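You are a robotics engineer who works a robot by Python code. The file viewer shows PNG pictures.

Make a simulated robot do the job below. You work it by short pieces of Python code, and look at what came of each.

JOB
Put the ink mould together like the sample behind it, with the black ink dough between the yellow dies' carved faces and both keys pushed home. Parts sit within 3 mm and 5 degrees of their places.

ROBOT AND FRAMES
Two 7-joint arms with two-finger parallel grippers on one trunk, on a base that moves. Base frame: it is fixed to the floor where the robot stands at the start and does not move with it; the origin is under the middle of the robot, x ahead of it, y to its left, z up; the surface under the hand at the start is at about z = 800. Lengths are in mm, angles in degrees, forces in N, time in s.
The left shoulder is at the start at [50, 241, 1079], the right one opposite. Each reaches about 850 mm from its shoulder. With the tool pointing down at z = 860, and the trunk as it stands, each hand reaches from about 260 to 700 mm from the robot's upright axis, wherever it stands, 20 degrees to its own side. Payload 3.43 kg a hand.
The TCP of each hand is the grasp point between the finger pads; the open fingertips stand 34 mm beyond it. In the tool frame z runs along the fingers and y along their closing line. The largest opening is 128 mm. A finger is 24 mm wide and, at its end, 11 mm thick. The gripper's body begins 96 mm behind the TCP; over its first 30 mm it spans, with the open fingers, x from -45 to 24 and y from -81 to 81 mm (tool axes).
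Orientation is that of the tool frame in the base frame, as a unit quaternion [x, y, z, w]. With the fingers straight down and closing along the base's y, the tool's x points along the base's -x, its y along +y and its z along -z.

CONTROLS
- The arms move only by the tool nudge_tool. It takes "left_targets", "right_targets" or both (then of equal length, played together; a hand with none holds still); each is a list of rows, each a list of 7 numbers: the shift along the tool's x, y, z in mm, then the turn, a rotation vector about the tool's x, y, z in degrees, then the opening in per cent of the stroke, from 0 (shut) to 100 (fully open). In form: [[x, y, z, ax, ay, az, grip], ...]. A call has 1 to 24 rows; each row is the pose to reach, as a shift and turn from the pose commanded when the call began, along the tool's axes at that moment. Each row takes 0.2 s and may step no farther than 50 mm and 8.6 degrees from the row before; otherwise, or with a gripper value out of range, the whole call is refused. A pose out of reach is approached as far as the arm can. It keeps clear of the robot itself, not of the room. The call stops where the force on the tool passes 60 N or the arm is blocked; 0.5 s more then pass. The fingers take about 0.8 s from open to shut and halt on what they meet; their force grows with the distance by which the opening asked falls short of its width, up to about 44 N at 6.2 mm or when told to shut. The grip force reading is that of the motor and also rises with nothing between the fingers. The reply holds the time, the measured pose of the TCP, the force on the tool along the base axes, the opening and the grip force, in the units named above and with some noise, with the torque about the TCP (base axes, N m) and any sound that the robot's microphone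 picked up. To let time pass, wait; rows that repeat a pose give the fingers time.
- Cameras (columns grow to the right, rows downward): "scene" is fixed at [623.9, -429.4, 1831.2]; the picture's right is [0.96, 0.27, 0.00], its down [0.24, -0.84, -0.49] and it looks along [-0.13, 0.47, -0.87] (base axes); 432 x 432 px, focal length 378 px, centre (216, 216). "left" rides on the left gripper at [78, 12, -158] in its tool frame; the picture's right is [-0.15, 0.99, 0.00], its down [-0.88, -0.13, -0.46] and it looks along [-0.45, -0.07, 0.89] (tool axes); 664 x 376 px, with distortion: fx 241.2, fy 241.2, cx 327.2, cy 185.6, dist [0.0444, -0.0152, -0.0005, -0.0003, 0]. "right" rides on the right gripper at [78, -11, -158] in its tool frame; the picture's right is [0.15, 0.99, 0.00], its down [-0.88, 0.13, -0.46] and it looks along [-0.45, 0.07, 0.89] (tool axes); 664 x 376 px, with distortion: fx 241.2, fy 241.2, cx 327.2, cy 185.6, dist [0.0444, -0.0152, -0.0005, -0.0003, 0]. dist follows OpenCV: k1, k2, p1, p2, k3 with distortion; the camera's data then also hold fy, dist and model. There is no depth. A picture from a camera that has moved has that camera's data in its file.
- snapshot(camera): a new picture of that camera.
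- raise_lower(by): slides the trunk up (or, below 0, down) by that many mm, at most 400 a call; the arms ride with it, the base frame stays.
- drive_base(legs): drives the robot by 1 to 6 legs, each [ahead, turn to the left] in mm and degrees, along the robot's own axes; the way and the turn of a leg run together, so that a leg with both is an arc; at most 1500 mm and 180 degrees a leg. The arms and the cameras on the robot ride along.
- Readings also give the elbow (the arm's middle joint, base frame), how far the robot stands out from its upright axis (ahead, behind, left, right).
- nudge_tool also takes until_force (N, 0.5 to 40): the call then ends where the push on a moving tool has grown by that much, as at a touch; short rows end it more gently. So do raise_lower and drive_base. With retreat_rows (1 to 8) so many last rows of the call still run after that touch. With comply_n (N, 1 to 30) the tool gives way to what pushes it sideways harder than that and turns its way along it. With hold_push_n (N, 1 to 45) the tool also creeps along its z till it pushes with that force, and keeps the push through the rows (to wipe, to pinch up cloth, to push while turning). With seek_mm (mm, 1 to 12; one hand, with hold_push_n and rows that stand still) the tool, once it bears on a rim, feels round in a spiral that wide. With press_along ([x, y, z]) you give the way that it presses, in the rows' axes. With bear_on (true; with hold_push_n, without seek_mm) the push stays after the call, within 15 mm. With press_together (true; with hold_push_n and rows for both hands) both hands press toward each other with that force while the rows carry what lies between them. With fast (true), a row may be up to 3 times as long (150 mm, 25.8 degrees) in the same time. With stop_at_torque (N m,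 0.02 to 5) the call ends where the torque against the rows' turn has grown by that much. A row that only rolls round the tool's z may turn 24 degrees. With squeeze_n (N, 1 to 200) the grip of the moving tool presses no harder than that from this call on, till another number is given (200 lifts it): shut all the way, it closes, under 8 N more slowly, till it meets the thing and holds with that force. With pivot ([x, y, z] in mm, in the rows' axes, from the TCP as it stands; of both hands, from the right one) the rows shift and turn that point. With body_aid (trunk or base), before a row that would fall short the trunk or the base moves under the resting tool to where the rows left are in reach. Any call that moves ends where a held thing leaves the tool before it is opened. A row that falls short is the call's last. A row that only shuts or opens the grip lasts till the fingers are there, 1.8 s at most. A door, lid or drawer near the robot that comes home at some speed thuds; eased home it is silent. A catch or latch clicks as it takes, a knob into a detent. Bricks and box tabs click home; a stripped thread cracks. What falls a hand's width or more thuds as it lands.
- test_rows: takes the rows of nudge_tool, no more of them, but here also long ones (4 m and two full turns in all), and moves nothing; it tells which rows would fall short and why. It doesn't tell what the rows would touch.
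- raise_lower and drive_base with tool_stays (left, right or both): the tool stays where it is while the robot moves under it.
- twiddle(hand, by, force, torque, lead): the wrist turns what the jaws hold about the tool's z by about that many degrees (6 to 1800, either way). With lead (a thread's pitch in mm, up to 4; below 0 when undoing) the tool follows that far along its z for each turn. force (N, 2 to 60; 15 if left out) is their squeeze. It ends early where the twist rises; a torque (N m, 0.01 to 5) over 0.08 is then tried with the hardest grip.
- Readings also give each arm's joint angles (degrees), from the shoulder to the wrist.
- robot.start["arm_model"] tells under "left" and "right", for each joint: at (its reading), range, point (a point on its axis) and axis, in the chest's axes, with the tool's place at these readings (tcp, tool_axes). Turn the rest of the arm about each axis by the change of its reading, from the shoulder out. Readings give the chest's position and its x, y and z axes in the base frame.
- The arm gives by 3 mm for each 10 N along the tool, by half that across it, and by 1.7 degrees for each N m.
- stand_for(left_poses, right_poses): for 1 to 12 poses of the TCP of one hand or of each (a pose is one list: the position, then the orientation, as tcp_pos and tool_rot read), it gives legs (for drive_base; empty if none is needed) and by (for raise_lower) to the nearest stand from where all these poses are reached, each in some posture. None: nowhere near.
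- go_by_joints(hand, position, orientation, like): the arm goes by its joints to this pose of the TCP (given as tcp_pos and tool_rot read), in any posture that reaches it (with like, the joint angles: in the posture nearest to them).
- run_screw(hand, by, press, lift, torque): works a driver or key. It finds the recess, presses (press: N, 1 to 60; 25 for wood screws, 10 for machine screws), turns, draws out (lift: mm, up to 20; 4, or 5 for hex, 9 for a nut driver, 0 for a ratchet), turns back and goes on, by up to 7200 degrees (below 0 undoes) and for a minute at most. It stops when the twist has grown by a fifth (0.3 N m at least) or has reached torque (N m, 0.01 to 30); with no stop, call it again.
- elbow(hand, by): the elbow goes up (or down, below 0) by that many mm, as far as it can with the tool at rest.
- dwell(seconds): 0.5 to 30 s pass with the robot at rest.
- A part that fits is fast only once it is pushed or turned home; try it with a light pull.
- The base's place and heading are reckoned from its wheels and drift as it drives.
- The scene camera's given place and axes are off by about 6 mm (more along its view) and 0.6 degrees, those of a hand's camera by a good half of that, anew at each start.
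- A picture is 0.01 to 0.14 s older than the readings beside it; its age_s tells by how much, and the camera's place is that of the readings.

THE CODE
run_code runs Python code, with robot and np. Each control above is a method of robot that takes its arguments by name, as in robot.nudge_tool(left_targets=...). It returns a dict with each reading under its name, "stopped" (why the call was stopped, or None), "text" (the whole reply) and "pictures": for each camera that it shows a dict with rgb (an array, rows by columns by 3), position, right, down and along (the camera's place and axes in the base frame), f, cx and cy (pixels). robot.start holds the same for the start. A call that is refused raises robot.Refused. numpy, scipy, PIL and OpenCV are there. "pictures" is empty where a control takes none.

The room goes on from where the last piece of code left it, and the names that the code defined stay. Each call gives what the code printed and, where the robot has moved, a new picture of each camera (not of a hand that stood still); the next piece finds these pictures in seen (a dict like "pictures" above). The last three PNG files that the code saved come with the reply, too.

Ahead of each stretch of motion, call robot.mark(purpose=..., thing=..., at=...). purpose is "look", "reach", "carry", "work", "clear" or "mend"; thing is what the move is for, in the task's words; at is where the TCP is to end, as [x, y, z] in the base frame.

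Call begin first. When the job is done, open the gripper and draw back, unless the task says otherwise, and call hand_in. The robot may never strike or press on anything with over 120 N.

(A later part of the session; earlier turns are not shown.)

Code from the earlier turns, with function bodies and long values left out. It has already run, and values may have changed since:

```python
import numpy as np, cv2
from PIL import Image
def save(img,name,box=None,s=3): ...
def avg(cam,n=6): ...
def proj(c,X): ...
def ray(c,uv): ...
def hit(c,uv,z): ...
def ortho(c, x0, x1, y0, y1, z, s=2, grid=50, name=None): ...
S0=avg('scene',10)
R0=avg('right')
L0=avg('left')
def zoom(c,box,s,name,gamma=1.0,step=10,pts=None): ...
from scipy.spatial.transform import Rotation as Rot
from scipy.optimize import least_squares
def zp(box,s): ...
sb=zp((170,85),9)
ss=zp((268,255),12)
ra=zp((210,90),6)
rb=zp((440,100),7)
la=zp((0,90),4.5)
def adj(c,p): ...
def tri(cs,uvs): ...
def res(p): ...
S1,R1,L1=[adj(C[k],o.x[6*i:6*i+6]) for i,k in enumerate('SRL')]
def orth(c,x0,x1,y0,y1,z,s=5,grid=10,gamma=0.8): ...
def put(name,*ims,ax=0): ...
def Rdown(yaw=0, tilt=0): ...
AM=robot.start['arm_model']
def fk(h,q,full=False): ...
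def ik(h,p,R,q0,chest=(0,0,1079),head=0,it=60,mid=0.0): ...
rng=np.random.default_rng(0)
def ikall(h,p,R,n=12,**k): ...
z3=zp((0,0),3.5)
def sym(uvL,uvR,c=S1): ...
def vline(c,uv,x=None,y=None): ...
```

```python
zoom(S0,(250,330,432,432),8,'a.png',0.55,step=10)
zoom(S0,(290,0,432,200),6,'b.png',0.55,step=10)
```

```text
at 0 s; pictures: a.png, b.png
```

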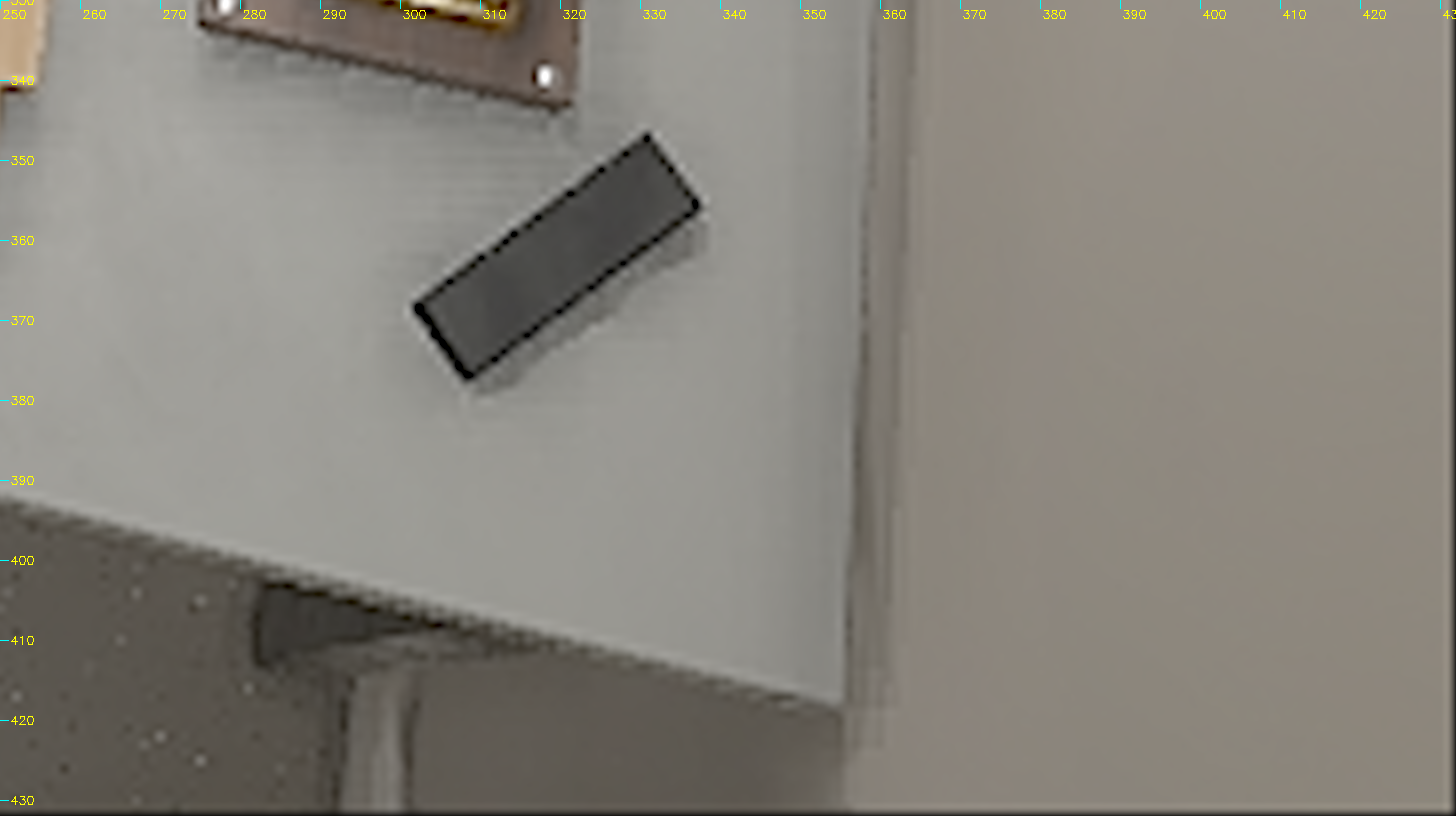

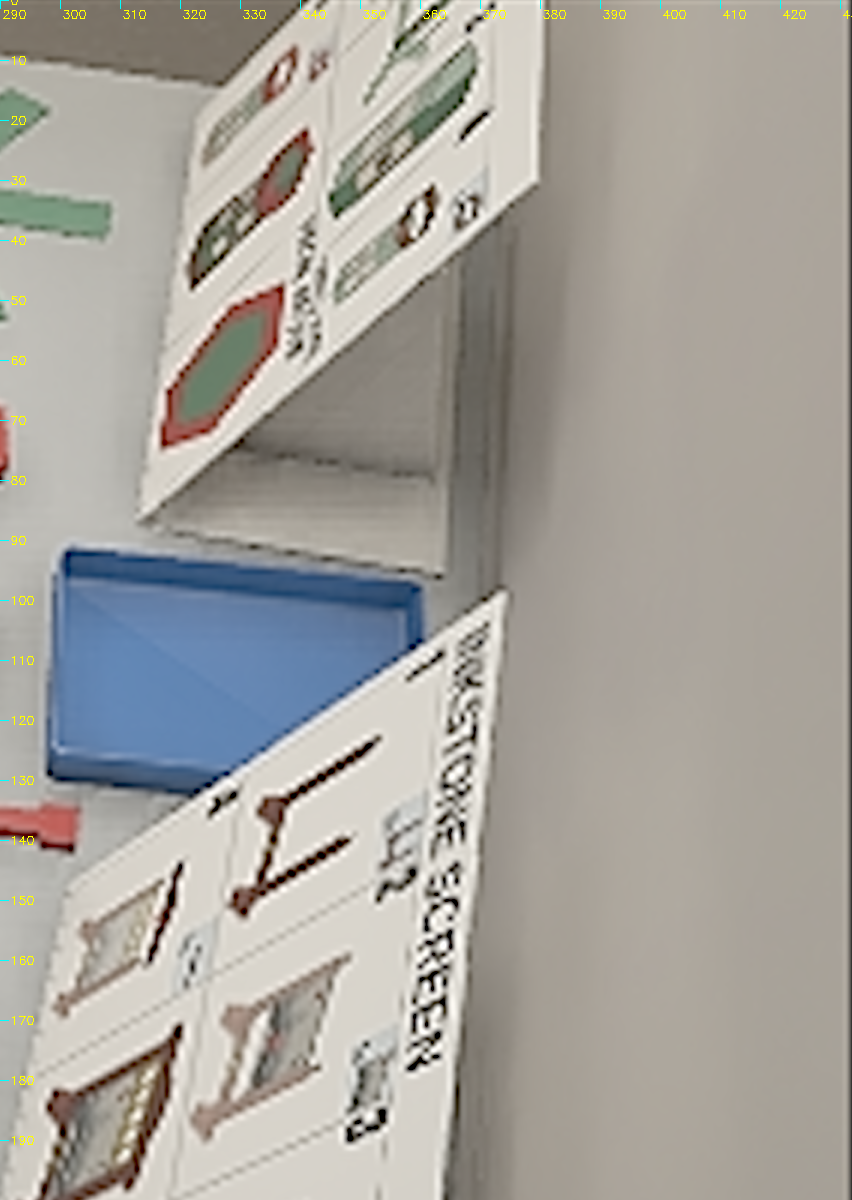

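```python
zz=zp((250,330),8)
print('skirting floor',hit(S1,zz(338,760),0),[hit(S1,zz(408,760),z) for z in (60,80,100)])
print('table back edge',hit(S1,zz(845,705),799),hit(S1,zz(873,10),799))
print('shadow edge on wall',[vline(S1,zz(893,700),x=x) for x in (950,960,970,980)])
print('dough',[hit(S1,zz(*p),810) for p in [(413,305),(648,130),(705,207),(468,383)]])
print('key far',[hit(S1,ss(*p),812) for p in [(872,678),(1008,678),(1014,772),(874,762),(893,370),(965,370),(898,665),(978,665)]])
print('key left',[hit(S1,sb(*p),812) for p in [(1140,440),(1200,444),(1194,503),(1138,495),(950,437),(950,462)]])
print('lower die',[hit(S1,sb(*p),807) for p in [(505,699),(589,688),(644,910),(556,925)]], hit(L1,la(1192,353),807),hit(L1,la(1237,408),807),hit(R1,ra(1469,488),807),hit(R1,ra(1474,567),807))
for z in (808,812,816):
  print('upper die',z,[hit(R1,rb(*p),z) for p in [(685,912),(958,957),(634,976)]])
print('handle top',tri([S1,R1],[sb(1005,150),rb(884,1035)]))
print('upper die bottom',[hit(R1,rb(*p),799) for p in [(660,895),(930,937),(615,960)]])
put('a.png',orth(R1,430,630,40,170,813,6),orth(L1,430,630,40,170,813,6),ax=1)
```

```text
skirting floor [ 936.13 -356.78    0.  ] [array([ 960.55, -349.9 ,   60.  ]), array([ 956.77, -350.83,   80.  ]), array([ 952.98, -351.77,  100.  ])]
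table back edge [ 945.24 -335.75  799.  ] [ 935.77 -126.55  799.  ]
shadow edge on wall [array([ 950.  , -333.4 ,  827.04]), array([ 960.  , -330.34,  796.12]), array([ 970.  , -327.28,  765.21]), array([ 980.  , -324.22,  734.29])]
dough [array([ 800.25, -259.77,  810.  ]), array([ 865.42, -187.28,  810.  ]), array([ 885.87, -206.24,  810.  ]), array([ 820.36, -277.88,  810.  ])]
key far [array([879.29, -90.65, 812.  ]), array([908.81, -82.67, 812.  ]), array([ 912.09, -103.51,  812.  ]), array([ 881.76, -109.42,  812.  ]), array([876.2 , -17.15, 812.  ]), array([892.36, -12.79, 812.  ]), array([884.62, -86.17, 812.  ]), array([902.01, -81.46, 812.  ])]
key left [array([663.79, 493.79, 812.  ]), array([686.54, 497.84, 812.  ]), array([688.83, 468.2 , 812.  ]), array([667.49, 466.51, 812.  ]), array([592.43, 476.13, 812.  ]), array([594.78, 463.83, 812.  ])]
lower die [array([456.23, 313.32, 807.  ]), array([485.2 , 326.37, 807.  ]), array([527.66, 235.72, 807.  ]), array([498.72, 221.3 , 807.  ])] [456.51 314.75 807.  ] [483.12 326.55 807.  ] [457.98 312.28 807.  ] [487.03 325.94 807.  ]
upper die 808 [array([572.98, 557.64, 808.  ]), array([576.69, 656.18, 808.  ]), array([600.72, 555.3 , 808.  ])]
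upper die 812 [array([570.58, 552.98, 812.  ]), array([574.26, 650.67, 812.  ]), array([598.08, 550.66, 812.  ])]
upper die 816 [array([568.18, 548.32, 816.  ]), array([571.83, 645.16, 816.  ]), array([595.44, 546.02, 816.  ])]
handle top [586.35 599.41 844.74]
upper die bottom [array([573.02, 556.24, 799.  ]), array([575.7, 654.2, 799. ]), array([601.13, 555.83, 799.  ])]
at 0 s; pictures: a.png
```

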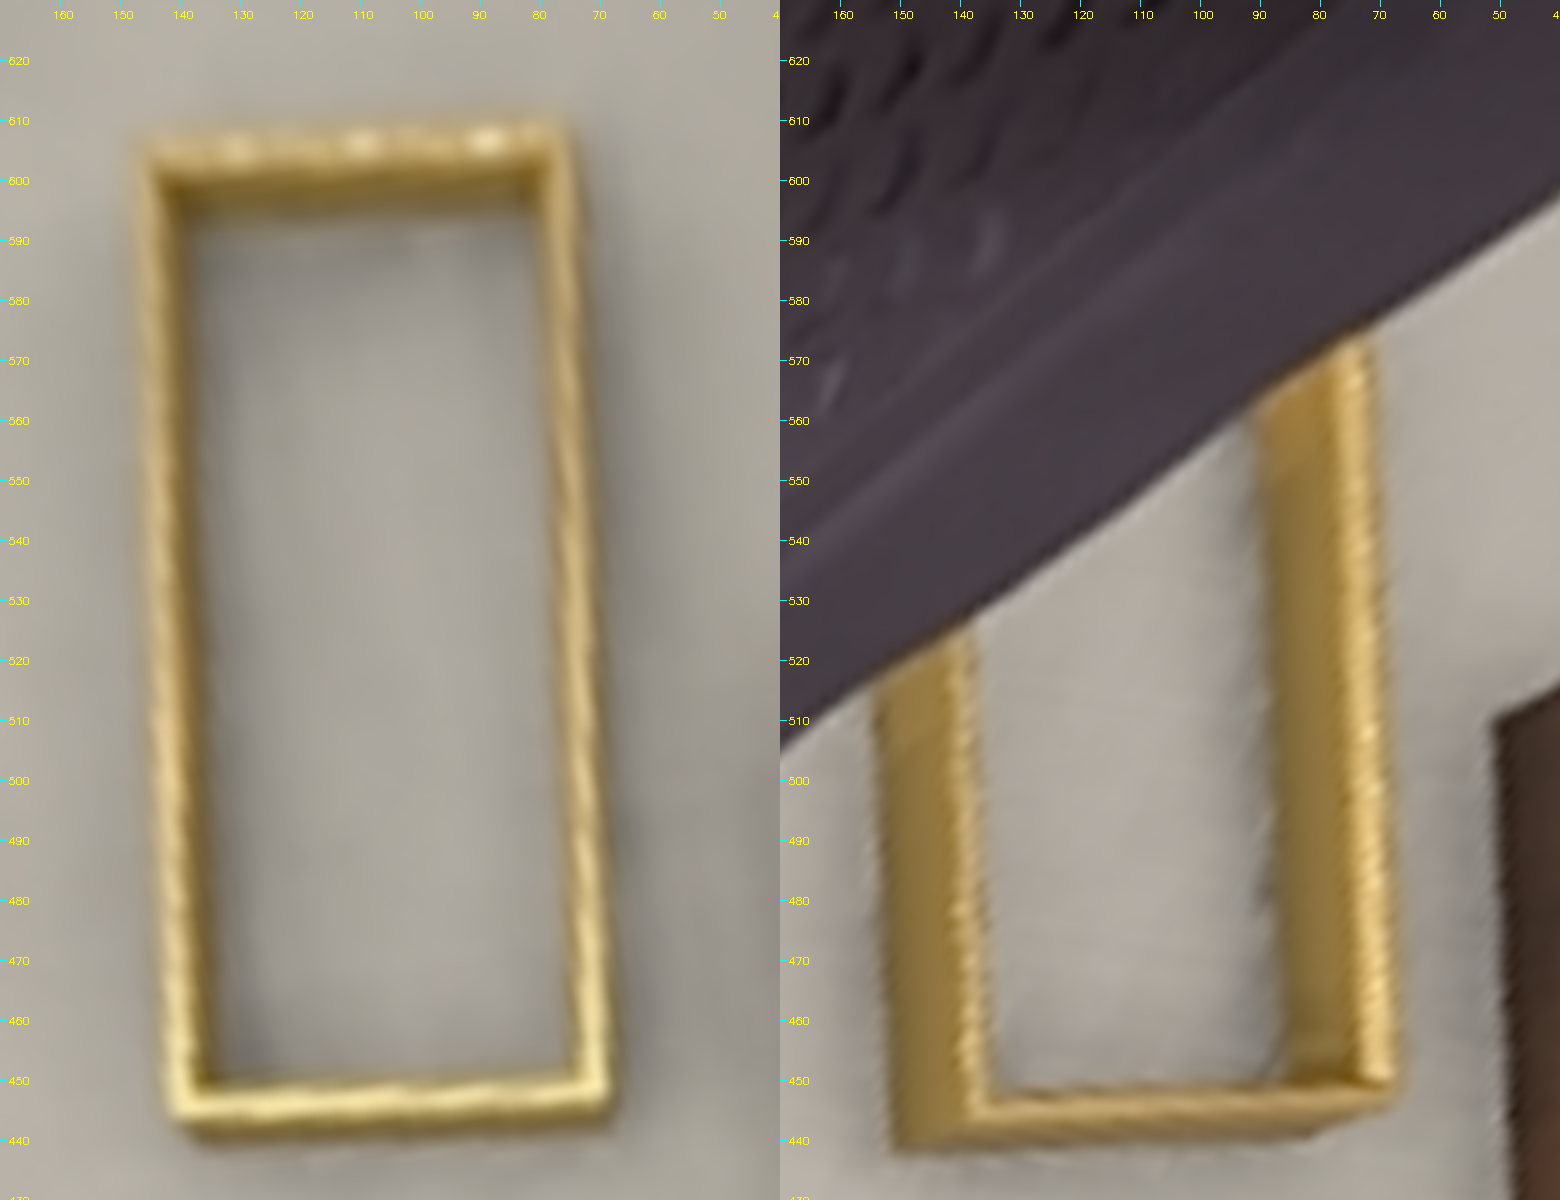

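```python
import time
ST=dict(robot.start)
def upd(r):
    for k,v in r.items():
        if k not in('pictures',): ST[k]=v
    return r
def cur(h): return np.array(ST[h+'_tcp_pos'],float),Rot.from_quat(ST[h+'_tool_rot'])
def rel(h,p,R,g,ref=None):
    p0,R0_=ref or cur(h)
    return [float(x) for x in list(R0_.inv().apply(np.array(p,float)-p0))+list(np.degrees((R0_.inv()*R).as_rotvec()))+[np.clip(g/1.28,0,100)]]
def Rz(a): return Rot.from_euler('z',a,degrees=True)
def Rx(a): return Rot.from_euler('x',a,degrees=True)
def Ry(a): return Rot.from_euler('y',a,degrees=True)
RD=Rot.from_quat([0,1,0,0])
def test(L=None,R=None):
    kw={}
    if L: kw['left_targets']=[rel('left',*w) for w in L]
    if R: kw['right_targets']=[rel('right',*w) for w in R]
    t=robot.test_rows(**kw)['text']; print(t); return t
# gripper outline in the tool frame from the right camera
def totool(h,c,uv,z):
    p,R=np.array(robot.start[h+'_tcp_pos']),Rot.from_quat(robot.start[h+'_tool_rot'])
    o=R.inv().apply(c['position']-p); d=R.inv().apply(ray(c,uv)); return o+d*(z-o[2])/d[2]
zoom(R0,(0,120,332,330),4.5,'a.png',0.5,step=20)
zoom(R0,(332,140,664,376),4.5,'b.png',0.5,step=20)
print([totool('right',R0,uv,-96) for uv in [(75,233),(90,222),(545,298),(560,305)]])
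print([totool('right',R0,uv,34) for uv in [ra(211,283),ra(212,440),ra(1165,427),ra(1117,570)]])
# hand-over: cheek frame axes (l,t,h)
def cheekR(t,h): t=np.array(t,float);h=np.array(h,float); return Rot.from_matrix(np.stack([np.cross(t,h),t,h],1))
H=np.array([450,20,960.])
RA=Rx(-45)*RD; RB=Rx(45)*RD
print(RA.apply([0,0,1]),RB.apply([0,0,1]))
pA=H+np.array([46,0,0])-RA.apply([0,0,28]); pB=H-RB.apply([0,0,30+34-25])
print(pA,pB)
test(L=[([380,300,1000],Rz(-45)*RD,80),([369,175,900],Rz(-87)*RD,80),([369,175,835],Rz(-87)*RD,80),([400,175,950],Rz(-60)*RD,60),(pA,RA,60),(pA,RA,60)],
     R=[([400,-100,1080],Rx(20)*RD,80)]+[(pB-RB.apply([0,0,80]),RB,40)]*4+[(pB,RB,40)])
```

```text
[array([ 17.8 , -82.16, -96.  ]), array([ 22.85, -76.47, -96.  ]), array([ 11.66,  79.46, -96.  ]), array([  8.98,  86.91, -96.  ])]
[array([ 13.69, -68.91,  34.  ]), array([ -9.22, -69.  ,  34.  ]), array([12.56, 64.2 , 34.  ]), array([-10.42,  63.81,  34.  ])]
[ 0.   -0.71 -0.71] [ 0.    0.71 -0.71]
[496.   39.8 979.8] [450.    -7.58 987.58]
every row is in reach
at 0 s; pictures: scene, a.png, b.png
```

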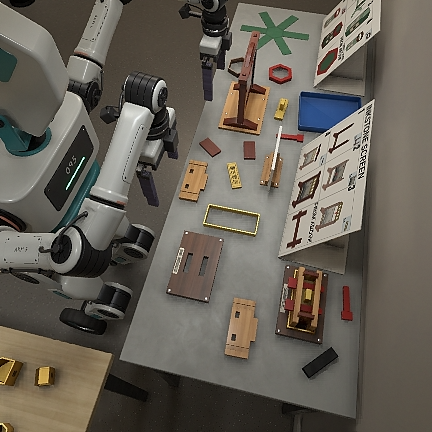

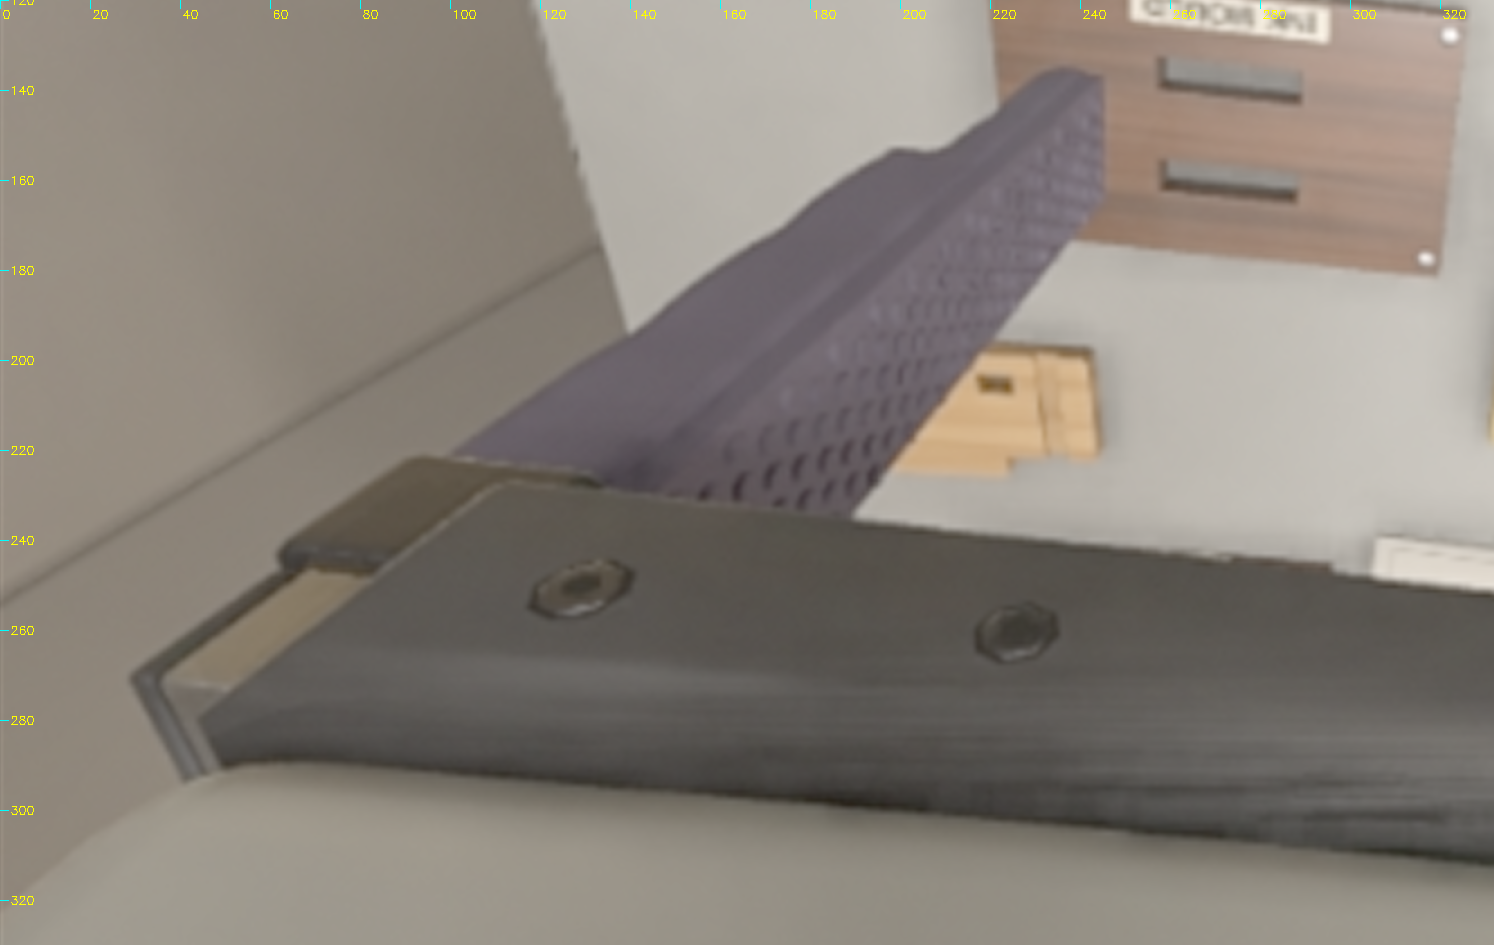

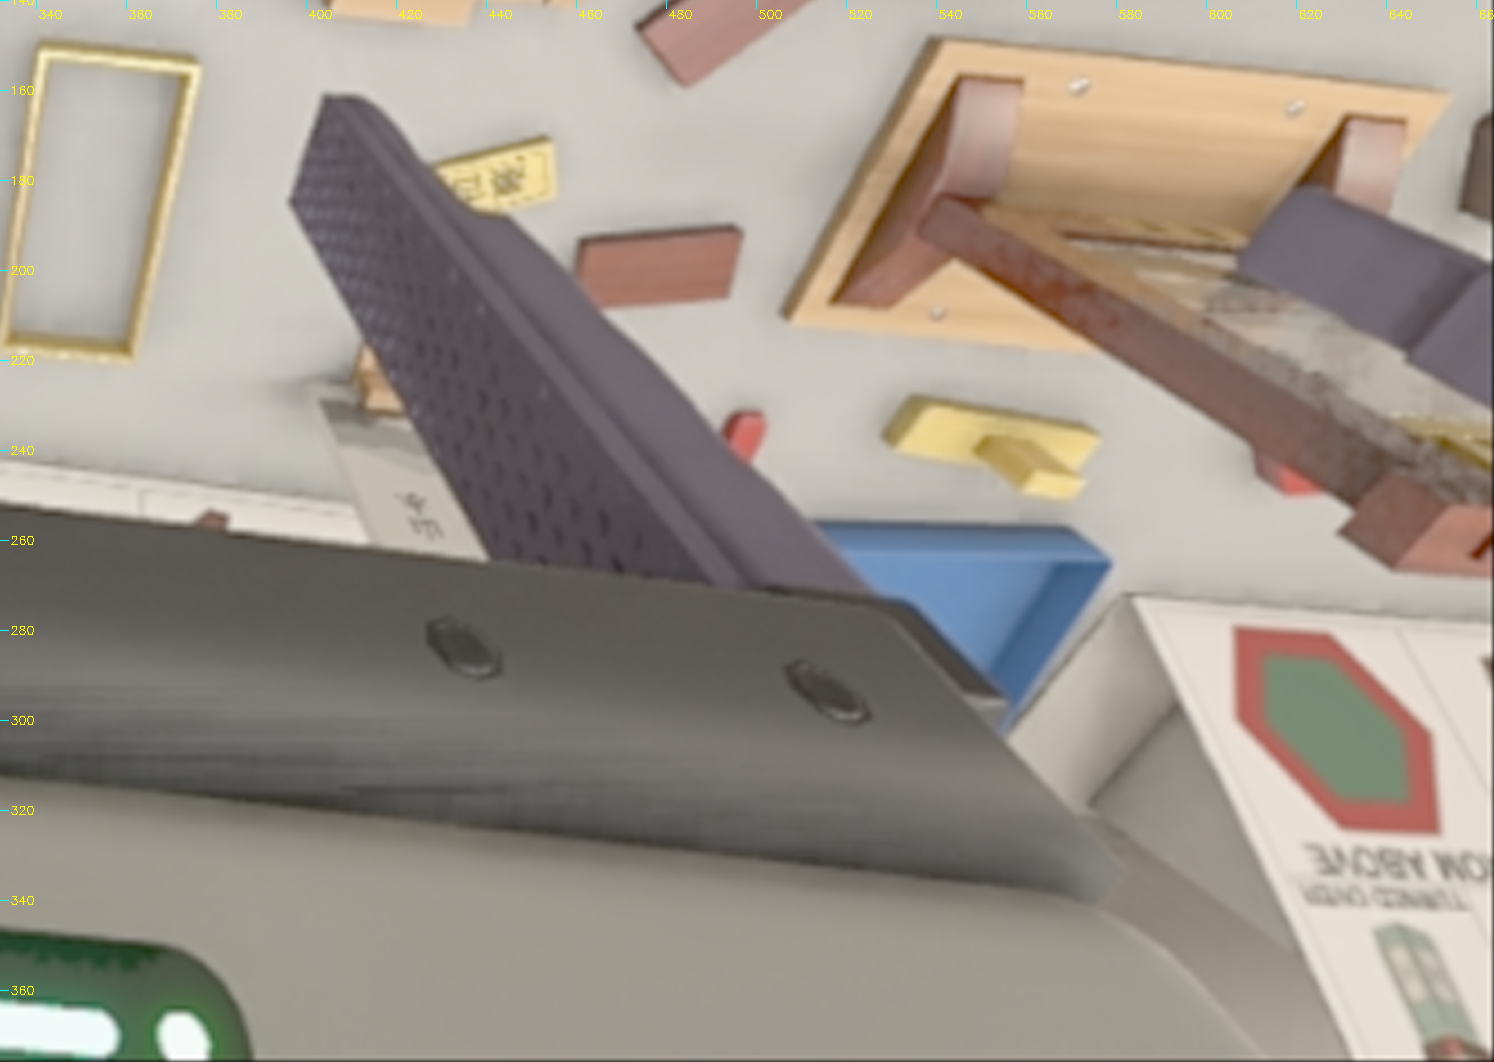

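```python
M0=np.array([461.8,-62.7,814.5]); MY=2.2
def mp(u,v,h): return M0+Rz(MY).apply([u,v,h])
def chain(h,ws,q=None,n=6,**k):
    q=np.array(q if q is not None else ST[h+'_joint angles'],float); lim=np.array(AM[h]['range'])
    Rc=Rz(k.get('head',0)); ch=np.array(k.get('chest',(0,0,1079)),float)
    p0,Rm=fk(h,q); p0=Rc.apply(p0)+ch; Ra=Rc*Rot.from_matrix(Rm)
    for w in ws:
        p1,Rb=np.array(w[0],float),w[1]; rv=(Ra.inv()*Rb).as_rotvec(); em=0
        for t in np.linspace(0,1,n+1)[1:]:
            q,e,pts=ik(h,p0+(p1-p0)*t,Ra*Rot.from_rotvec(rv*t),q,**k); em=max(em,e)
        print(h,np.round(p1),'err %.1f max %.1f'%(e,em),np.round(q),'elbow',np.round(pts[3]),'wrist',np.round(pts[5]))
        p0,Ra=p1,Rb
    return q
RA2=Rx(45)*Rz(180)*RD; RB2=Rx(-45)*RD
H2=np.array([450,-60,980.])
pA2=H2+np.array([46,0,0])-RA2.apply([0,0,28]); pB2=H2-RB2.apply([0,0,39])
Rw=[(pB,RB,40),(mp(-23,0,130),Rz(-88)*RD,20),(mp(-23,0,69),Rz(-88)*RD,20),(mp(-23,0,160),Rz(-88)*RD,20),([628,-246,920],Rz(-86)*RD,80),([628,-246,835],Rz(-86)*RD,80),(pA2,RA2,60),(pA2,RA2,60),([400,-300,1000],Rz(-130)*RD,60),([400,-300,1000],Rz(-130)*RD,60)]
Lw=[([380,250,1000],Rx(-30)*RD,60)]*6+[(pB2-RB2.apply([0,0,80]),RB2,40),(pB2,RB2,40),(mp(23,0,130),Rz(-88)*RD,20),(mp(23,0,69),Rz(-88)*RD,20)]
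test(L=Lw,R=Rw)
chain('right',Rw); q=chain('left',Lw)
Lw2=[([492,274,900],Rz(25)*RD,110),([492,274,835],Rz(25)*RD,110),(mp(0,0,130),Rz(2)*RD,100),(mp(0,0,36),Rz(2)*RD,100),(mp(0,0,130),Rz(2)*RD,100),([526,108,836],Rz(2)*RD,80),(mp(0,0,130),Rz(-88)*RD,100),(mp(0,0,37),Rz(-88)*RD,100)]
test(L=Lw2,R=[([400,-300,1000],Rz(-90)*RD,60)]*len(Lw2)); q=chain('left',Lw2,q)
```

```text
left hand would fall short: row 9, 10 (row 9: joint 1, 2 at its end (1 is at the shoulder); short by 78.0 mm and 97.0 degrees; another posture of the arm reaches the last pose; with body_aid the robot looks for a place from which the rows are in reach)
right hand would fall short: row 7, 8, 9 (row 7: joint 7 at its end (1 is at the shoulder); short by 113.0 mm and 110.0 degrees; another posture of the arm reaches the last pose; with body_aid the robot looks for a place from which the rows are in reach)
right [450.  -8. 988.] err 0.0 max 0.0 [  77.   35.  -58.  103.  -77.   75. -115.] elbow [ 308. -407. 1028.] wrist [ 450. -174. 1154.]
right [439. -64. 944.] err 0.0 max 0.1 [ 95.  22. -78.  96. -84. 103. -17.] elbow [ 343. -340. 1111.] wrist [ 439.  -63. 1181.]
right [439. -64. 884.] err 0.1 max 0.1 [ 90.  23. -82.  98. -89.  98. -17.] elbow [ 343. -346. 1080.] wrist [ 439.  -63. 1120.]
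right [439. -64. 974.] err 0.0 max 0.0 [ 98.  21. -77.  93. -81. 106. -18.] elbow [ 342. -335. 1126.] wrist [ 439.  -63. 1211.]
right [ 628. -246.  920.] err 0.0 max 0.1 [ 95.  21. -82.  42. -94. 100. -73.] elbow [ 345. -335. 1107.] wrist [ 628. -246. 1156.]
right [ 628. -246.  835.] err 0.2 max 0.2 [ 87.  23. -84.  46. -96.  92. -71.] elbow [ 343. -343. 1065.] wrist [ 628. -246. 1071.]
right [ 496.  -80. 1000.] err 0.0 max 0.0 [ 83.  42. -63.  91. -65.  77.  49.] elbow [ 290. -437. 1057.] wrist [ 496. -247. 1167.]
right [ 496.  -80. 1000.] err 0.0 max 0.0 [ 83.  42. -63.  91. -65.  77.  49.] elbow [ 290. -437. 1057.] wrist [ 496. -247. 1167.]
right [ 400. -300. 1000.] err 0.0 max 0.0 [ 98.  61. -70. 109. -77. 114.   2.] elbow [ 216. -502. 1110.] wrist [ 400. -300. 1236.]
right [ 400. -300. 1000.] err 0.0 max 0.0 [ 98.  61. -70. 109. -77. 114.   2.] elbow [ 216. -502. 1110.] wrist [ 400. -300. 1236.]
left [ 380.  250. 1000.] err 0.0 max 0.0 [-21. 116.  31. 112. 141. -72.  28.] elbow [ 118.  515. 1208.] wrist [ 380.  368. 1204.]
left [ 380.  250. 1000.] err 0.0 max 0.0 [-21. 116.  31. 112. 141. -72.  28.] elbow [ 118.  515. 1208.] wrist [ 380.  368. 1204.]
left [ 380.  250. 1000.] err 0.0 max 0.0 [-21. 116.  31. 112. 141. -72.  28.] elbow [ 118.  515. 1208.] wrist [ 380.  368. 1204.]
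left [ 380.  250. 1000.] err 0.0 max 0.0 [-21. 116.  31. 112. 141. -72.  28.] elbow [ 118.  515. 1208.] wrist [ 380.  368. 1204.]
left [ 380.  250. 1000.] err 0.0 max 0.0 [-21. 116.  31. 112. 141. -72.  28.] elbow [ 118.  515. 1208.] wrist [ 380.  368. 1204.]
left [ 380.  250. 1000.] err 0.0 max 0.0 [-21. 116.  31. 112. 141. -72.  28.] elbow [ 118.  515. 1208.] wrist [ 380.  368. 1204.]
left [ 450.   24. 1064.] err 0.0 max 0.0 [-44. 145.  56.  98. 162. -51.  34.] elbow [ 242.  406. 1260.] wrist [ 450.  191. 1231.]
left [ 450.  -32. 1008.] err 4.4 max 4.4 [-65. 146.  75. 101. 136. -46.  52.] elbow [ 295.  399. 1187.] wrist [ 446.  139. 1173.]
left [485. -62. 944.] err 131.4 max 131.4 [-65. 146.  76. 109. 108. -57. -16.] elbow [ 295.  398. 1188.] wrist [ 409.  121. 1163.]
left [485. -62. 884.] err 138.6 max 138.6 [-65. 146.  67. 110. 108. -49. -20.] elbow [ 295.  399. 1185.] wrist [ 397.  124. 1118.]
left hand would fall short: row 3, 4, 5, 6, 7, 8 (row 3: joint 1, 2 at its end (1 is at the shoulder); short by 239.0 mm and 15.0 degrees; another posture of the arm reaches the last pose; with body_aid the robot looks for a place from which the rows are in reach)
left [492. 274. 900.] err 0.0 max 0.2 [-51. 140.  44.  94. 119. -72.  62.] elbow [ 250.  432. 1221.] wrist [ 492.  274. 1136.]
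left [492. 274. 835.] err 0.2 max 0.2 [-58. 140.  41.  95. 115. -64.  63.] elbow [ 267.  429. 1197.] wrist [ 492.  274. 1071.]
left [462. -63. 944.] err 126.2 max 126.2 [-65. 146.  77. 111. 108. -58.  76.] elbow [ 295.  398. 1188.] wrist [ 397.  117. 1164.]
left [462. -63. 850.] err 140.0 max 140.0 [-65. 146.  64. 113. 108. -45.  71.] elbow [ 296.  400. 1184.] wrist [ 381.  126. 1095.]
left [462. -63. 944.] err 126.2 max 136.8 [-65. 146.  77. 111. 108. -58.  76.] elbow [ 295.  398. 1188.] wrist [ 397.  117. 1164.]
left [526. 108. 836.] err 59.6 max 111.7 [-65. 146.  57.  99. 108. -57.  58.] elbow [ 296.  401. 1181.] wrist [ 471.  178. 1081.]
left [462. -63. 944.] err 126.2 max 126.2 [-65. 146.  77. 111. 108. -58. -14.] elbow [ 295.  398. 1188.] wrist [ 397.  117. 1164.]
left [462. -63. 852.] err 139.8 max 139.8 [-65. 146.  64. 113. 107. -45. -18.] elbow [ 296.  400. 1184.] wrist [ 380.  125. 1095.]
at 0 s; pictures: scene
```

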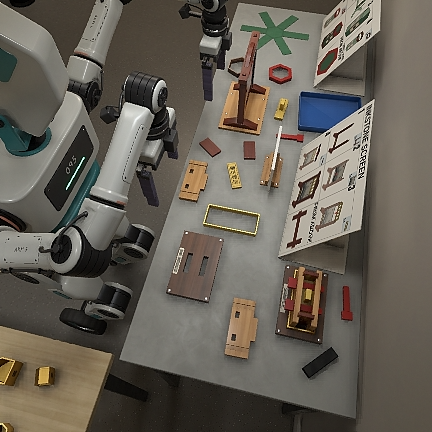

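```python
def handpts(g=128):
    P=[]
    for s in(-1,1):
        for z,t in[(34,11),(0,14),(-40,20),(-96,20)]:
            for x in(-12,12):
                P+=[[x,s*g/2,z],[x,s*(g/2+t),z]]
        for z in(-96,-126,-150):
            for x in(-45,24):
                for y in (0,40,81): P.append([x,s*y,z])
    for dx in(-22,22):
        for dy in(-35,35):
            for dz in(-30,10): P.append([78+dx,dy,-158+dz])
    return np.array(P,float)
OB={'screen':([450,445,800],[475,700,1040]),'screenfeet':([385,455,800],[540,710,850]),'panel':([600,235,800],[618,425,925]),'panelstand':([577,258,800],[642,388,835]),
    'tray':([645,520,800],[900,680,845]),'sample':([735,-175,800],[820,-10,890]),'wall':([945,-2000,0],[2000,2000,2000])}
def boxd(P,b): 
    d=np.maximum(np.maximum(np.array(b[0])-P,P-np.array(b[1])),0); return np.linalg.norm(d,axis=1).min()
def cardd(P):
    a=np.array([689,799.]);b=np.array([846,1050.]); t=np.clip(((P[:,[0,2]]-a)@(b-a))/((b-a)@(b-a)),0,1)
    d=np.linalg.norm(P[:,[0,2]]-a-t[:,None]*(b-a),axis=1); dy=np.maximum(np.maximum(25-P[:,1],P[:,1]-465),0); return np.hypot(d,dy).min()
def clear(p,R,g=128):
    P=R.apply(handpts(g))+p; d={k:boxd(P,b) for k,b in OB.items()}; d['card']=cardd(P); k=min(d,key=d.get); return k,round(d[k]),round(P[:,2].min())
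def jsim(h,q0,q1,n=10,ch=np.array([0,0,1079.])):
    for t in np.linspace(0,1,n+1):
        q=np.array(q0)*(1-t)+np.array(q1)*t; p,R,pts,_=fk(h,q,True); R=Rot.from_matrix(R)
        print(np.round(p+ch),'z',R.apply([0,0,1]),'elbow',np.round(pts[3]+ch),clear(p+ch,R))
pre=np.array([372,180,930.]); Rp=Rz(-87)*RD
for q0 in ([90,50,-80,100,100,-100,-70],[110,60,-100,100,100,-100,-70],[60,55,-50,100,100,-100,-70]):
    q,e,pts=ik('left',pre,Rp,q0); print(np.round(q),e,pts[3])
q1,e,pts=ik('left',pre,Rp,[90,50,-80,100,100,-100,-70])
jsim('left',ST['left_joint angles'],q1)
_=chain('left',[([369,175,835],Rp),([400,175,950],Rz(-60)*RD),(pA,RA)]+Lw[5:]+Lw2,q1)
```

```text
[  97.   48.  -80.  120.  101. -100.  -13.] 0.003217746401371524 [ 271.15  457.27 1108.11]
[112.  48. -97. 120. 107. -90. -16.] 0.0024437645677545185 [ 257.71  457.99 1158.35]
[  79.   43.  -59.  120.   94. -114.  -11.] 0.0011368882414838908 [ 285.61  440.2  1042.58]
[ 382.  440. 1051.] z [-0.  0. -1.] elbow [  93.  506. 1235.] ('screen', 56, 1017)
[ 360.  462. 1026.] z [ 0.01 -0.08 -1.  ] elbow [  66.  525. 1203.] ('screen', 78, 987)
[347. 464. 996.] z [ 0.01 -0.16 -0.99] elbow [  52.  540. 1165.] ('screen', 68, 950)
[344. 448. 965.] z [ 0.01 -0.25 -0.97] elbow [  52.  548. 1125.] ('screen', 52, 913)
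[350. 417. 939.] z [-0.01 -0.32 -0.95] elbow [  66.  551. 1089.] ('screenfeet', 35, 883)
[359. 375. 922.] z [-0.04 -0.36 -0.93] elbow [  92.  548. 1060.] ('screen', 11, 864)
[369. 327. 915.] z [-0.07 -0.37 -0.93] elbow [ 127.  540. 1043.] ('screen', 28, 856)
[375. 279. 914.] z [-0.09 -0.34 -0.94] elbow [ 167.  526. 1039.] ('screen', 52, 858)
[377. 236. 918.] z [-0.1  -0.26 -0.96] elbow [ 207.  507. 1049.] ('screen', 98, 868)
[375. 202. 924.] z [-0.07 -0.15 -0.99] elbow [ 243.  484. 1073.] ('screen', 131, 881)
[372. 180. 930.] z [ 0. -0. -1.] elbow [ 271.  457. 1108.] ('panel', 156, 896)
left [369. 175. 835.] err 0.0 max 0.0 [ 86.  48. -88. 123.  88. -91. -12.] elbow [ 271.  459. 1066.] wrist [ 369.  175. 1071.]
left [400. 175. 950.] err 0.0 max 0.0 [  99.   44.  -80.  113.  102. -102.   10.] elbow [ 282.  443. 1119.] wrist [ 400.  175. 1186.]
left [496.  40. 980.] err 0.0 max 0.0 [ 87.  39. -74.  92. 116. -69.  50.] elbow [ 301.  423. 1072.] wrist [ 496.  207. 1147.]
left [ 380.  250. 1000.] err 0.0 max 0.0 [ 93.  74. -69. 112. 122. -91.  45.] elbow [ 155.  533. 1092.] wrist [ 380.  368. 1204.]
left [ 450.   24. 1064.] err 0.0 max 0.0 [ 96.  39. -70.  98. 120. -73.  62.] elbow [ 299.  423. 1113.] wrist [ 450.  191. 1231.]
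left [ 450.  -32. 1008.] err 0.0 max 0.0 [ 92.  33. -75.  99. 112. -64.  66.] elbow [ 320.  393. 1094.] wrist [ 450.  134. 1174.]
left [485. -62. 944.] err 0.1 max 0.1 [101.  -3. -87.  64.  99. -97. -21.] elbow [ 352.  205. 1139.] wrist [ 485.  -62. 1181.]
left [485. -62. 884.] err 0.1 max 0.1 [ 95.  -2. -90.  67.  95. -92. -19.] elbow [ 358.  210. 1109.] wrist [ 485.  -62. 1120.]
left [492. 274. 900.] err 0.0 max 0.1 [100.  50. -94.  94.  97. -94.  69.] elbow [ 261.  466. 1115.] wrist [ 492.  274. 1136.]
left [492. 274. 835.] err 0.1 max 0.1 [ 94.  50. -97.  95.  92. -86.  69.] elbow [ 262.  467. 1091.] wrist [ 492.  274. 1071.]
left [462. -63. 944.] err 0.1 max 0.1 [103.  -1. -88.  70. 102. -95.  74.] elbow [ 352.  215. 1148.] wrist [ 462.  -63. 1180.]
left [462. -63. 850.] err 0.0 max 0.0 [ 94.  -0. -95.  74.  95. -87.  76.] elbow [ 359.  219. 1101.] wrist [ 462.  -63. 1087.]
left [462. -63. 944.] err 0.0 max 0.0 [103.  -1. -88.  70. 102. -95.  74.] elbow [ 352.  215. 1148.] wrist [ 462.  -63. 1180.]
left [526. 108. 836.] err 0.0 max 0.0 [ 93.  23. -95.  80.  93. -86.  58.] elbow [ 342.  345. 1091.] wrist [ 526.  108. 1072.]
left [462. -63. 944.] err 0.1 max 0.1 [101.  -1. -86.  70.  99. -97. -16.] elbow [ 353.  215. 1140.] wrist [ 462.  -63. 1180.]
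left [462. -63. 852.] err 0.0 max 0.0 [ 93.  -0. -92.  74.  93. -89. -14.] elbow [ 360.  220. 1093.] wrist [ 462.  -63. 1088.]
at 0 s; pictures: none, as the robot has not moved
```

```python
from scipy.spatial.transform import Slerp
from scipy.ndimage import gaussian_filter1d
GRIP={'left':128.,'right':128.}   # last commanded opening in mm
def dense(h,ws,blend=25,dmax=45,amax=7.8):
    """waypoints (p,R,g) -> finely sampled path with rounded corners; s is in rows"""
    p0,Ra=cur(h); W=[(p0,Ra,GRIP[h])]+[(np.array(w[0],float),w[1],float(w[2])) for w in ws]
    P=[p0];Q=[Ra.as_quat()];G=[GRIP[h]]
    for a,b in zip(W[:-1],W[1:]):
        rv=(a[1].inv()*b[1]).as_rotvec(); L=max(np.linalg.norm(b[0]-a[0])/dmax,np.degrees(np.linalg.norm(rv))/amax,0.02); n=max(1,int(L*45))
        for t in np.arange(1,n+1)/n:
            q=(a[1]*Rot.from_rotvec(rv*t)).as_quat(); q=q*np.sign(q@Q[-1])
            P.append(a[0]+(b[0]-a[0])*t);Q.append(q);G.append(a[2]+(b[2]-a[2])*t)
    A=np.c_[np.array(P),np.array(Q),np.array(G)]
    if blend and len(ws)>1:
        n=len(A); B=np.r_[2*A[0]-A[:0:-1],A,2*A[-1]-A[-2::-1]]
        A=gaussian_filter1d(B,blend/2,axis=0,mode='nearest')[n-1:2*n-1]; A[0]=B[n-1]; A[-1]=B[2*n-2]
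    R=Rot.from_quat(A[:,3:7]); d=np.linalg.norm(np.diff(A[:,:3],axis=0),axis=1)/dmax; an=np.degrees((R[:-1].inv()*R[1:]).magnitude())/amax
    s=np.r_[0,np.cumsum(np.maximum(np.maximum(d,an),1e-5))]
    return A,s
def sample(A,s,n):
    w=np.ones(n)
    if n>=4: w[0]=.6;w[-1]=.45;w[-2]=.85
    t=np.cumsum(w)/w.sum()*s[-1]
    B=np.stack([np.interp(t,s,A[:,k]) for k in range(8)],1)
    return [(b[:3],Rot.from_quat(b[3:7]),b[7]) for b in B]
def plan(L=None,R=None,n=None,**k):
    D={h:dense(h,w,**k) for h,w in(('left',L),('right',R)) if w}
    m=max(s[-1] for A,s in D.values()); n0=int(np.ceil(m+1.1)) if m>2 else int(np.ceil(m))
    n=max(n or 1,n0,1)
    return {h:sample(A,s,n) for h,(A,s) in D.items()}
def brief(r):
    print('t',r.get('time'),'stopped:',r['stopped'])
    for h in('left','right'):
        print(' ',h,r[h+'_tcp_pos'],'ypr',np.round((Rot.from_quat(r[h+'_tool_rot'])*RD.inv()).as_euler('ZYX',degrees=True),2),'F',r[h+'_wrist_force'],'M',r[h+'_moment'],'w',r[h+'_grip_width'],'gf',r[h+'_grip_force'],'q',np.round(r[h+'_joint angles']))
    extra=[l for l in r['text'].split('\n') if not any(l.startswith(k) for k in('left_','right_','time','trunk','stands','chest axes','robot x'))]
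    print(' ',extra)
def rows(pl,h,sl=slice(None)): return [rel(h,*w) for w in pl[h][sl]]
def check(pl):
    for h in pl:
        c=[clear(w[0],w[1],w[2]) for w in pl[h]]; print(h,len(c),'rows; nearest',min(c,key=lambda a:a[1])[:2],'lowest',min(a[2] for a in c))
    n=len(next(iter(pl.values()))); st=int(np.ceil(n/24)); idx=list(range(n-1,-1,-st))[::-1]
    t=robot.test_rows(**{h+'_targets':[rel(h,*pl[h][i]) for i in idx] for h in pl})['text']; print(t); return 'every row is in reach' in t
def run(pl,quiet=False,**kw):
    n=len(next(iter(pl.values()))); parts=int(np.ceil(n/24)); cut=np.linspace(0,n,parts+1).astype(int)
    for a,b in zip(cut[:-1],cut[1:]):
        r=upd(robot.nudge_tool(**{h+'_targets':rows(pl,h,slice(a,b)) for h in pl},**kw))
        for h in pl: GRIP[h]=pl[h][b-1][2]
        if r['stopped']: break
    if not quiet: brief(r)
    return r
H=np.array([450,20,960.])
waitB=pB-RB.apply([0,0,75])
for mid,yaw in [([340,270,1050],-45),([350,230,1040],-60),([330,300,1060],-30)]:
    q=chain('left',[(mid,Rz(yaw)*RD)])
    q1,e,pts=ik('left',[372,178,925],Rp,[90,50,-80,100,100,-100,-20]); print(np.round(q1))
    jsim('left',q,q1,8)
```

```text
left [ 340.  270. 1050.] err 0.0 max 0.0 [-15. 130.  40. 116. 133. -89.   0.] elbow [ 118.  472. 1275.] wrist [ 340.  270. 1286.]
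[  94.   47.  -78.  120.  100. -101.  -13.]
[ 340.  270. 1050.] z [ 0. -0. -1.] elbow [ 118.  472. 1275.] ('screen', 129, 1016)
[ 335.  330. 1045.] z [ 0.05 -0.08 -1.  ] elbow [  71.  507. 1237.] ('screen', 84, 1008)
[ 328.  362. 1022.] z [ 0.08 -0.18 -0.98] elbow [  47.  533. 1185.] ('screen', 71, 978)
[328. 363. 989.] z [ 0.07 -0.29 -0.96] elbow [  48.  548. 1128.] ('screen', 59, 940)
[337. 338. 960.] z [ 0.04 -0.37 -0.93] elbow [  74.  551. 1079.] ('screen', 51, 906)
[349. 294. 939.] z [-0.02 -0.39 -0.92] elbow [ 120.  542. 1048.] ('screen', 59, 884)
[359. 245. 929.] z [-0.07 -0.34 -0.94] elbow [ 176.  522. 1040.] ('screen', 96, 877)
[365. 203. 925.] z [-0.07 -0.21 -0.98] elbow [ 230.  493. 1058.] ('screen', 127, 880)
[372. 178. 925.] z [ 0. -0. -1.] elbow [ 274.  455. 1099.] ('panel', 156, 891)
left [ 350.  230. 1040.] err 0.0 max 0.0 [-21. 135.  46. 116. 134. -85. -10.] elbow [ 146.  451. 1287.] wrist [ 350.  230. 1276.]
[  94.   47.  -78.  120.  100. -101.  -13.]
[ 350.  230. 1040.] z [ 0. -0. -1.] elbow [ 146.  451. 1287.] ('screen', 170, 1006)
[ 349.  307. 1046.] z [ 0.07 -0.05 -1.  ] elbow [  89.  493. 1257.] ('screen', 93, 1010)
[ 339.  354. 1029.] z [ 0.1  -0.15 -0.98] elbow [  53.  525. 1206.] ('screen', 64, 990)
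[334. 366. 997.] z [ 0.1  -0.26 -0.96] elbow [  45.  544. 1146.] ('screen', 58, 951)
[340. 345. 964.] z [ 0.07 -0.36 -0.93] elbow [  65.  551. 1091.] ('screen', 48, 913)
[351. 302. 940.] z [ 0.01 -0.4  -0.92] elbow [ 110.  545. 1052.] ('screen', 56, 887)
[361. 250. 928.] z [-0.05 -0.36 -0.93] elbow [ 168.  526. 1040.] ('screen', 90, 877)
[366. 205. 924.] z [-0.07 -0.22 -0.97] elbow [ 227.  495. 1056.] ('screen', 123, 880)
[372. 178. 925.] z [ 0. -0. -1.] elbow [ 274.  455. 1099.] ('panel', 156, 891)
left [ 330.  300. 1060.] err 0.0 max 0.0 [ -9. 126.  35. 116. 132. -93.  11.] elbow [  95.  485. 1266.] wrist [ 330.  300. 1296.]
[  94.   47.  -78.  120.  100. -101.  -13.]
[ 330.  300. 1060.] z [ 0. -0. -1.] elbow [  95.  485. 1266.] ('screen', 111, 1026)
[ 324.  348. 1047.] z [ 0.04 -0.09 -0.99] elbow [  58.  516. 1223.] ('screen', 88, 1007)
[ 320.  369. 1019.] z [ 0.06 -0.2  -0.98] elbow [  43.  538. 1170.] ('screen', 87, 972)
[324. 363. 987.] z [ 0.05 -0.3  -0.95] elbow [  51.  549. 1117.] ('screen', 59, 934)
[335. 334. 958.] z [ 0.02 -0.37 -0.93] elbow [  81.  550. 1073.] ('screen', 48, 902)
[349. 291. 940.] z [-0.03 -0.38 -0.92] elbow [ 127.  540. 1046.] ('screen', 62, 884)
[359. 244. 930.] z [-0.07 -0.32 -0.94] elbow [ 181.  520. 1041.] ('screen', 99, 878)
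[365. 203. 926.] z [-0.07 -0.19 -0.98] elbow [ 233.  492. 1060.] ('screen', 129, 881)
[372. 178. 925.] z [ 0. -0. -1.] elbow [ 274.  455. 1099.] ('panel', 156, 891)
at 0 s; pictures: none, as the robot has not moved
```

```python
pl=plan(L=[([310,265,1050],Rz(-45)*RD,82)],R=[(waitB,RB,44)])
if check(pl):
    robot.mark(purpose='reach',thing='first side board of the ink mould',at=[368,175,925])
    r=run(pl)
    q1,e,pts=ik('left',[366,176,935],Rp,[100,50,-88,110,100,-95,-15]); print(np.round(q1))
    jsim('left',ST['left_joint angles'],q1,8)
```

```text
left 7 rows; nearest ('screen', 58) lowest 1016
right 7 rows; nearest ('sample', 289) lowest 993
every row is in reach
t 2.0 stopped: None
  left [308.3, 265.8, 1049.6] ypr [-45.18  -0.21   0.09] F [0.4, 0.1, 0.7] M [-0.01, 0.01, -0.01] w 82.6 gf 0.1 q [-10. 127.  40. 122. 135. -90.   3.]
  right [450.4, -60.4, 1041.0] ypr [ 0.04  0.11 44.92] F [-0.2, 0.6, 0.4] M [-0.02, -0.04, -0.01] w 44.0 gf 0.0 q [  87.   44.  -62.  100.  -64.   77. -120.]
  ["left joints allow a turn about the tool's z of: [190.0, -180.0]", "right joints allow a turn about the tool's z of: [340.0, -50.0]", 'chest position: [0.2, -0.0, 1078.5]']
[103.  48. -86. 121. 104. -97. -13.]
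[ 309.  266. 1050.] z [ 0. -0. -1.] elbow [  98.  481. 1271.] ('screen', 150, 1016)
[ 310.  314. 1045.] z [ 0.06 -0.11 -0.99] elbow [  57.  513. 1229.] ('screen', 112, 1006)
[ 311.  338. 1025.] z [ 0.09 -0.23 -0.97] elbow [  39.  536. 1175.] ('screen', 93, 979)
[318. 335. 998.] z [ 0.09 -0.34 -0.94] elbow [  47.  549. 1121.] ('screen', 81, 946)
[330. 308. 973.] z [ 0.05 -0.42 -0.91] elbow [  79.  550. 1077.] ('screen', 75, 918)
[343. 267. 956.] z [-0.01 -0.43 -0.9 ] elbow [ 127.  541. 1054.] ('screen', 79, 902)
[352. 224. 946.] z [-0.06 -0.37 -0.93] elbow [ 182.  521. 1055.] ('screen', 120, 895)
[357. 190. 939.] z [-0.07 -0.22 -0.97] elbow [ 232.  493. 1081.] ('screen', 141, 895)
[366. 176. 935.] z [-0. -0. -1.] elbow [ 268.  457. 1129.] ('panel', 163, 901)
at 2 s; pictures: scene, right, left
```

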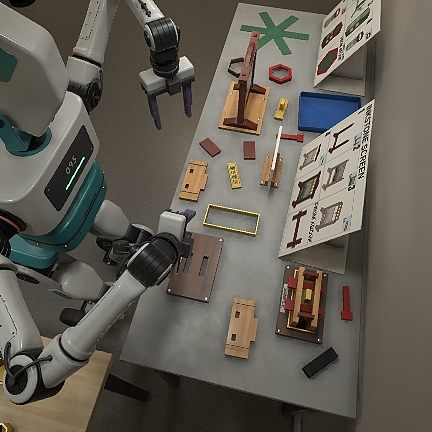

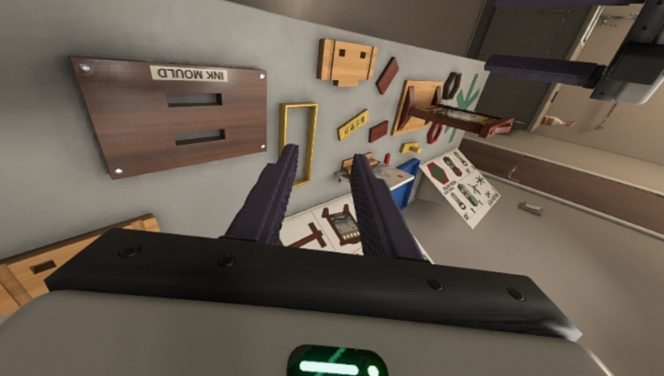

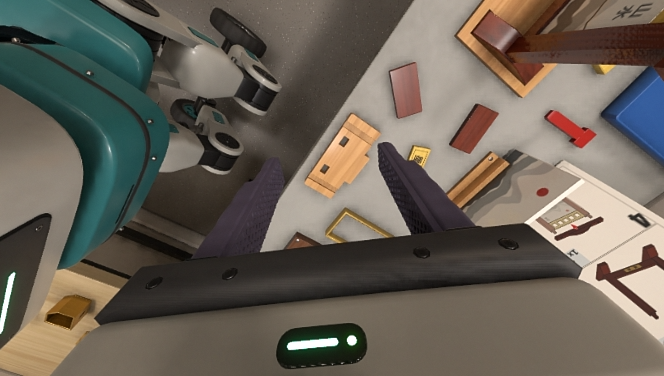

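```python
VIEWS=[]
def view(h,tag,n=5):
    ims=[];ps=[];qs=[];cp=[];cm=[]
    for i in range(n):
        r=robot.snapshot(camera=h); p=r['pictures'][h]; ims.append(p['rgb'].astype(np.float32))
        cp.append(p['position']); cm.append(np.stack([p['right'],p['down'],p['along']],1))
        if h+'_tcp_pos' in r: ps.append(r[h+'_tcp_pos']); qs.append(r[h+'_tool_rot'])
    c=dict(p); c['f32']=np.mean(ims,0); c['rgb']=c['f32'].astype(np.uint8); c['position']=np.mean(cp,0)
    u,_,vt=np.linalg.svd(np.mean(cm,0)); c['right'],c['down'],c['along']=(u@vt).T
    c['hand']=h;c['tag']=tag;c['w']=ST.get(h+'_grip_width'); c['sd']=np.std(cp,0)
    c['tcp'],c['R']=(np.mean(ps,0),Rot.from_quat(qs).mean()) if ps else cur(h)
    VIEWS.append(c); return c
r=robot.snapshot(camera='left'); print(r.keys()); print(r['text'])
Lv1=view('left','L1'); Rv1=view('right','R1'); Sv1=avg('scene')
print(Lv1['sd'],Lv1['R'].inv().apply(Lv1['position']-Lv1['tcp']),Rv1['R'].inv().apply(Rv1['position']-Rv1['tcp']))
r=upd(robot.go_by_joints(hand='left',position=[366,176,935],orientation=[float(x) for x in Rp.as_quat()],like=[float(x) for x in q1])); brief(r)
```

```text
dict_keys(['stopped', 'text', 'taken', 'pictures'])
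taken
[0. 0. 0.] [  76.1    12.03 -158.26] [  79.18  -12.08 -157.59]
t 6.1 stopped: None
  left [365.5, 175.8, 935.2] ypr [-87.    -0.09   0.24] F [0.6, 0.0, 0.6] M [0.01, 0.01, 0.01] w 82.6 gf 0.0 q [ 99.  48. -82. 121. 103. -99. -12.]
  right [450.5, -60.6, 1040.5] ypr [-0.11  0.04 44.77] F [-0.1, 0.2, 0.3] M [-0.02, 0.0, 0.01] w 44.0 gf 0.0 q [  87.   44.  -63.  101.  -64.   77. -120.]
  ['chest position: [0.4, -0.2, 1079.7]']
at 6 s; pictures: scene, left
```

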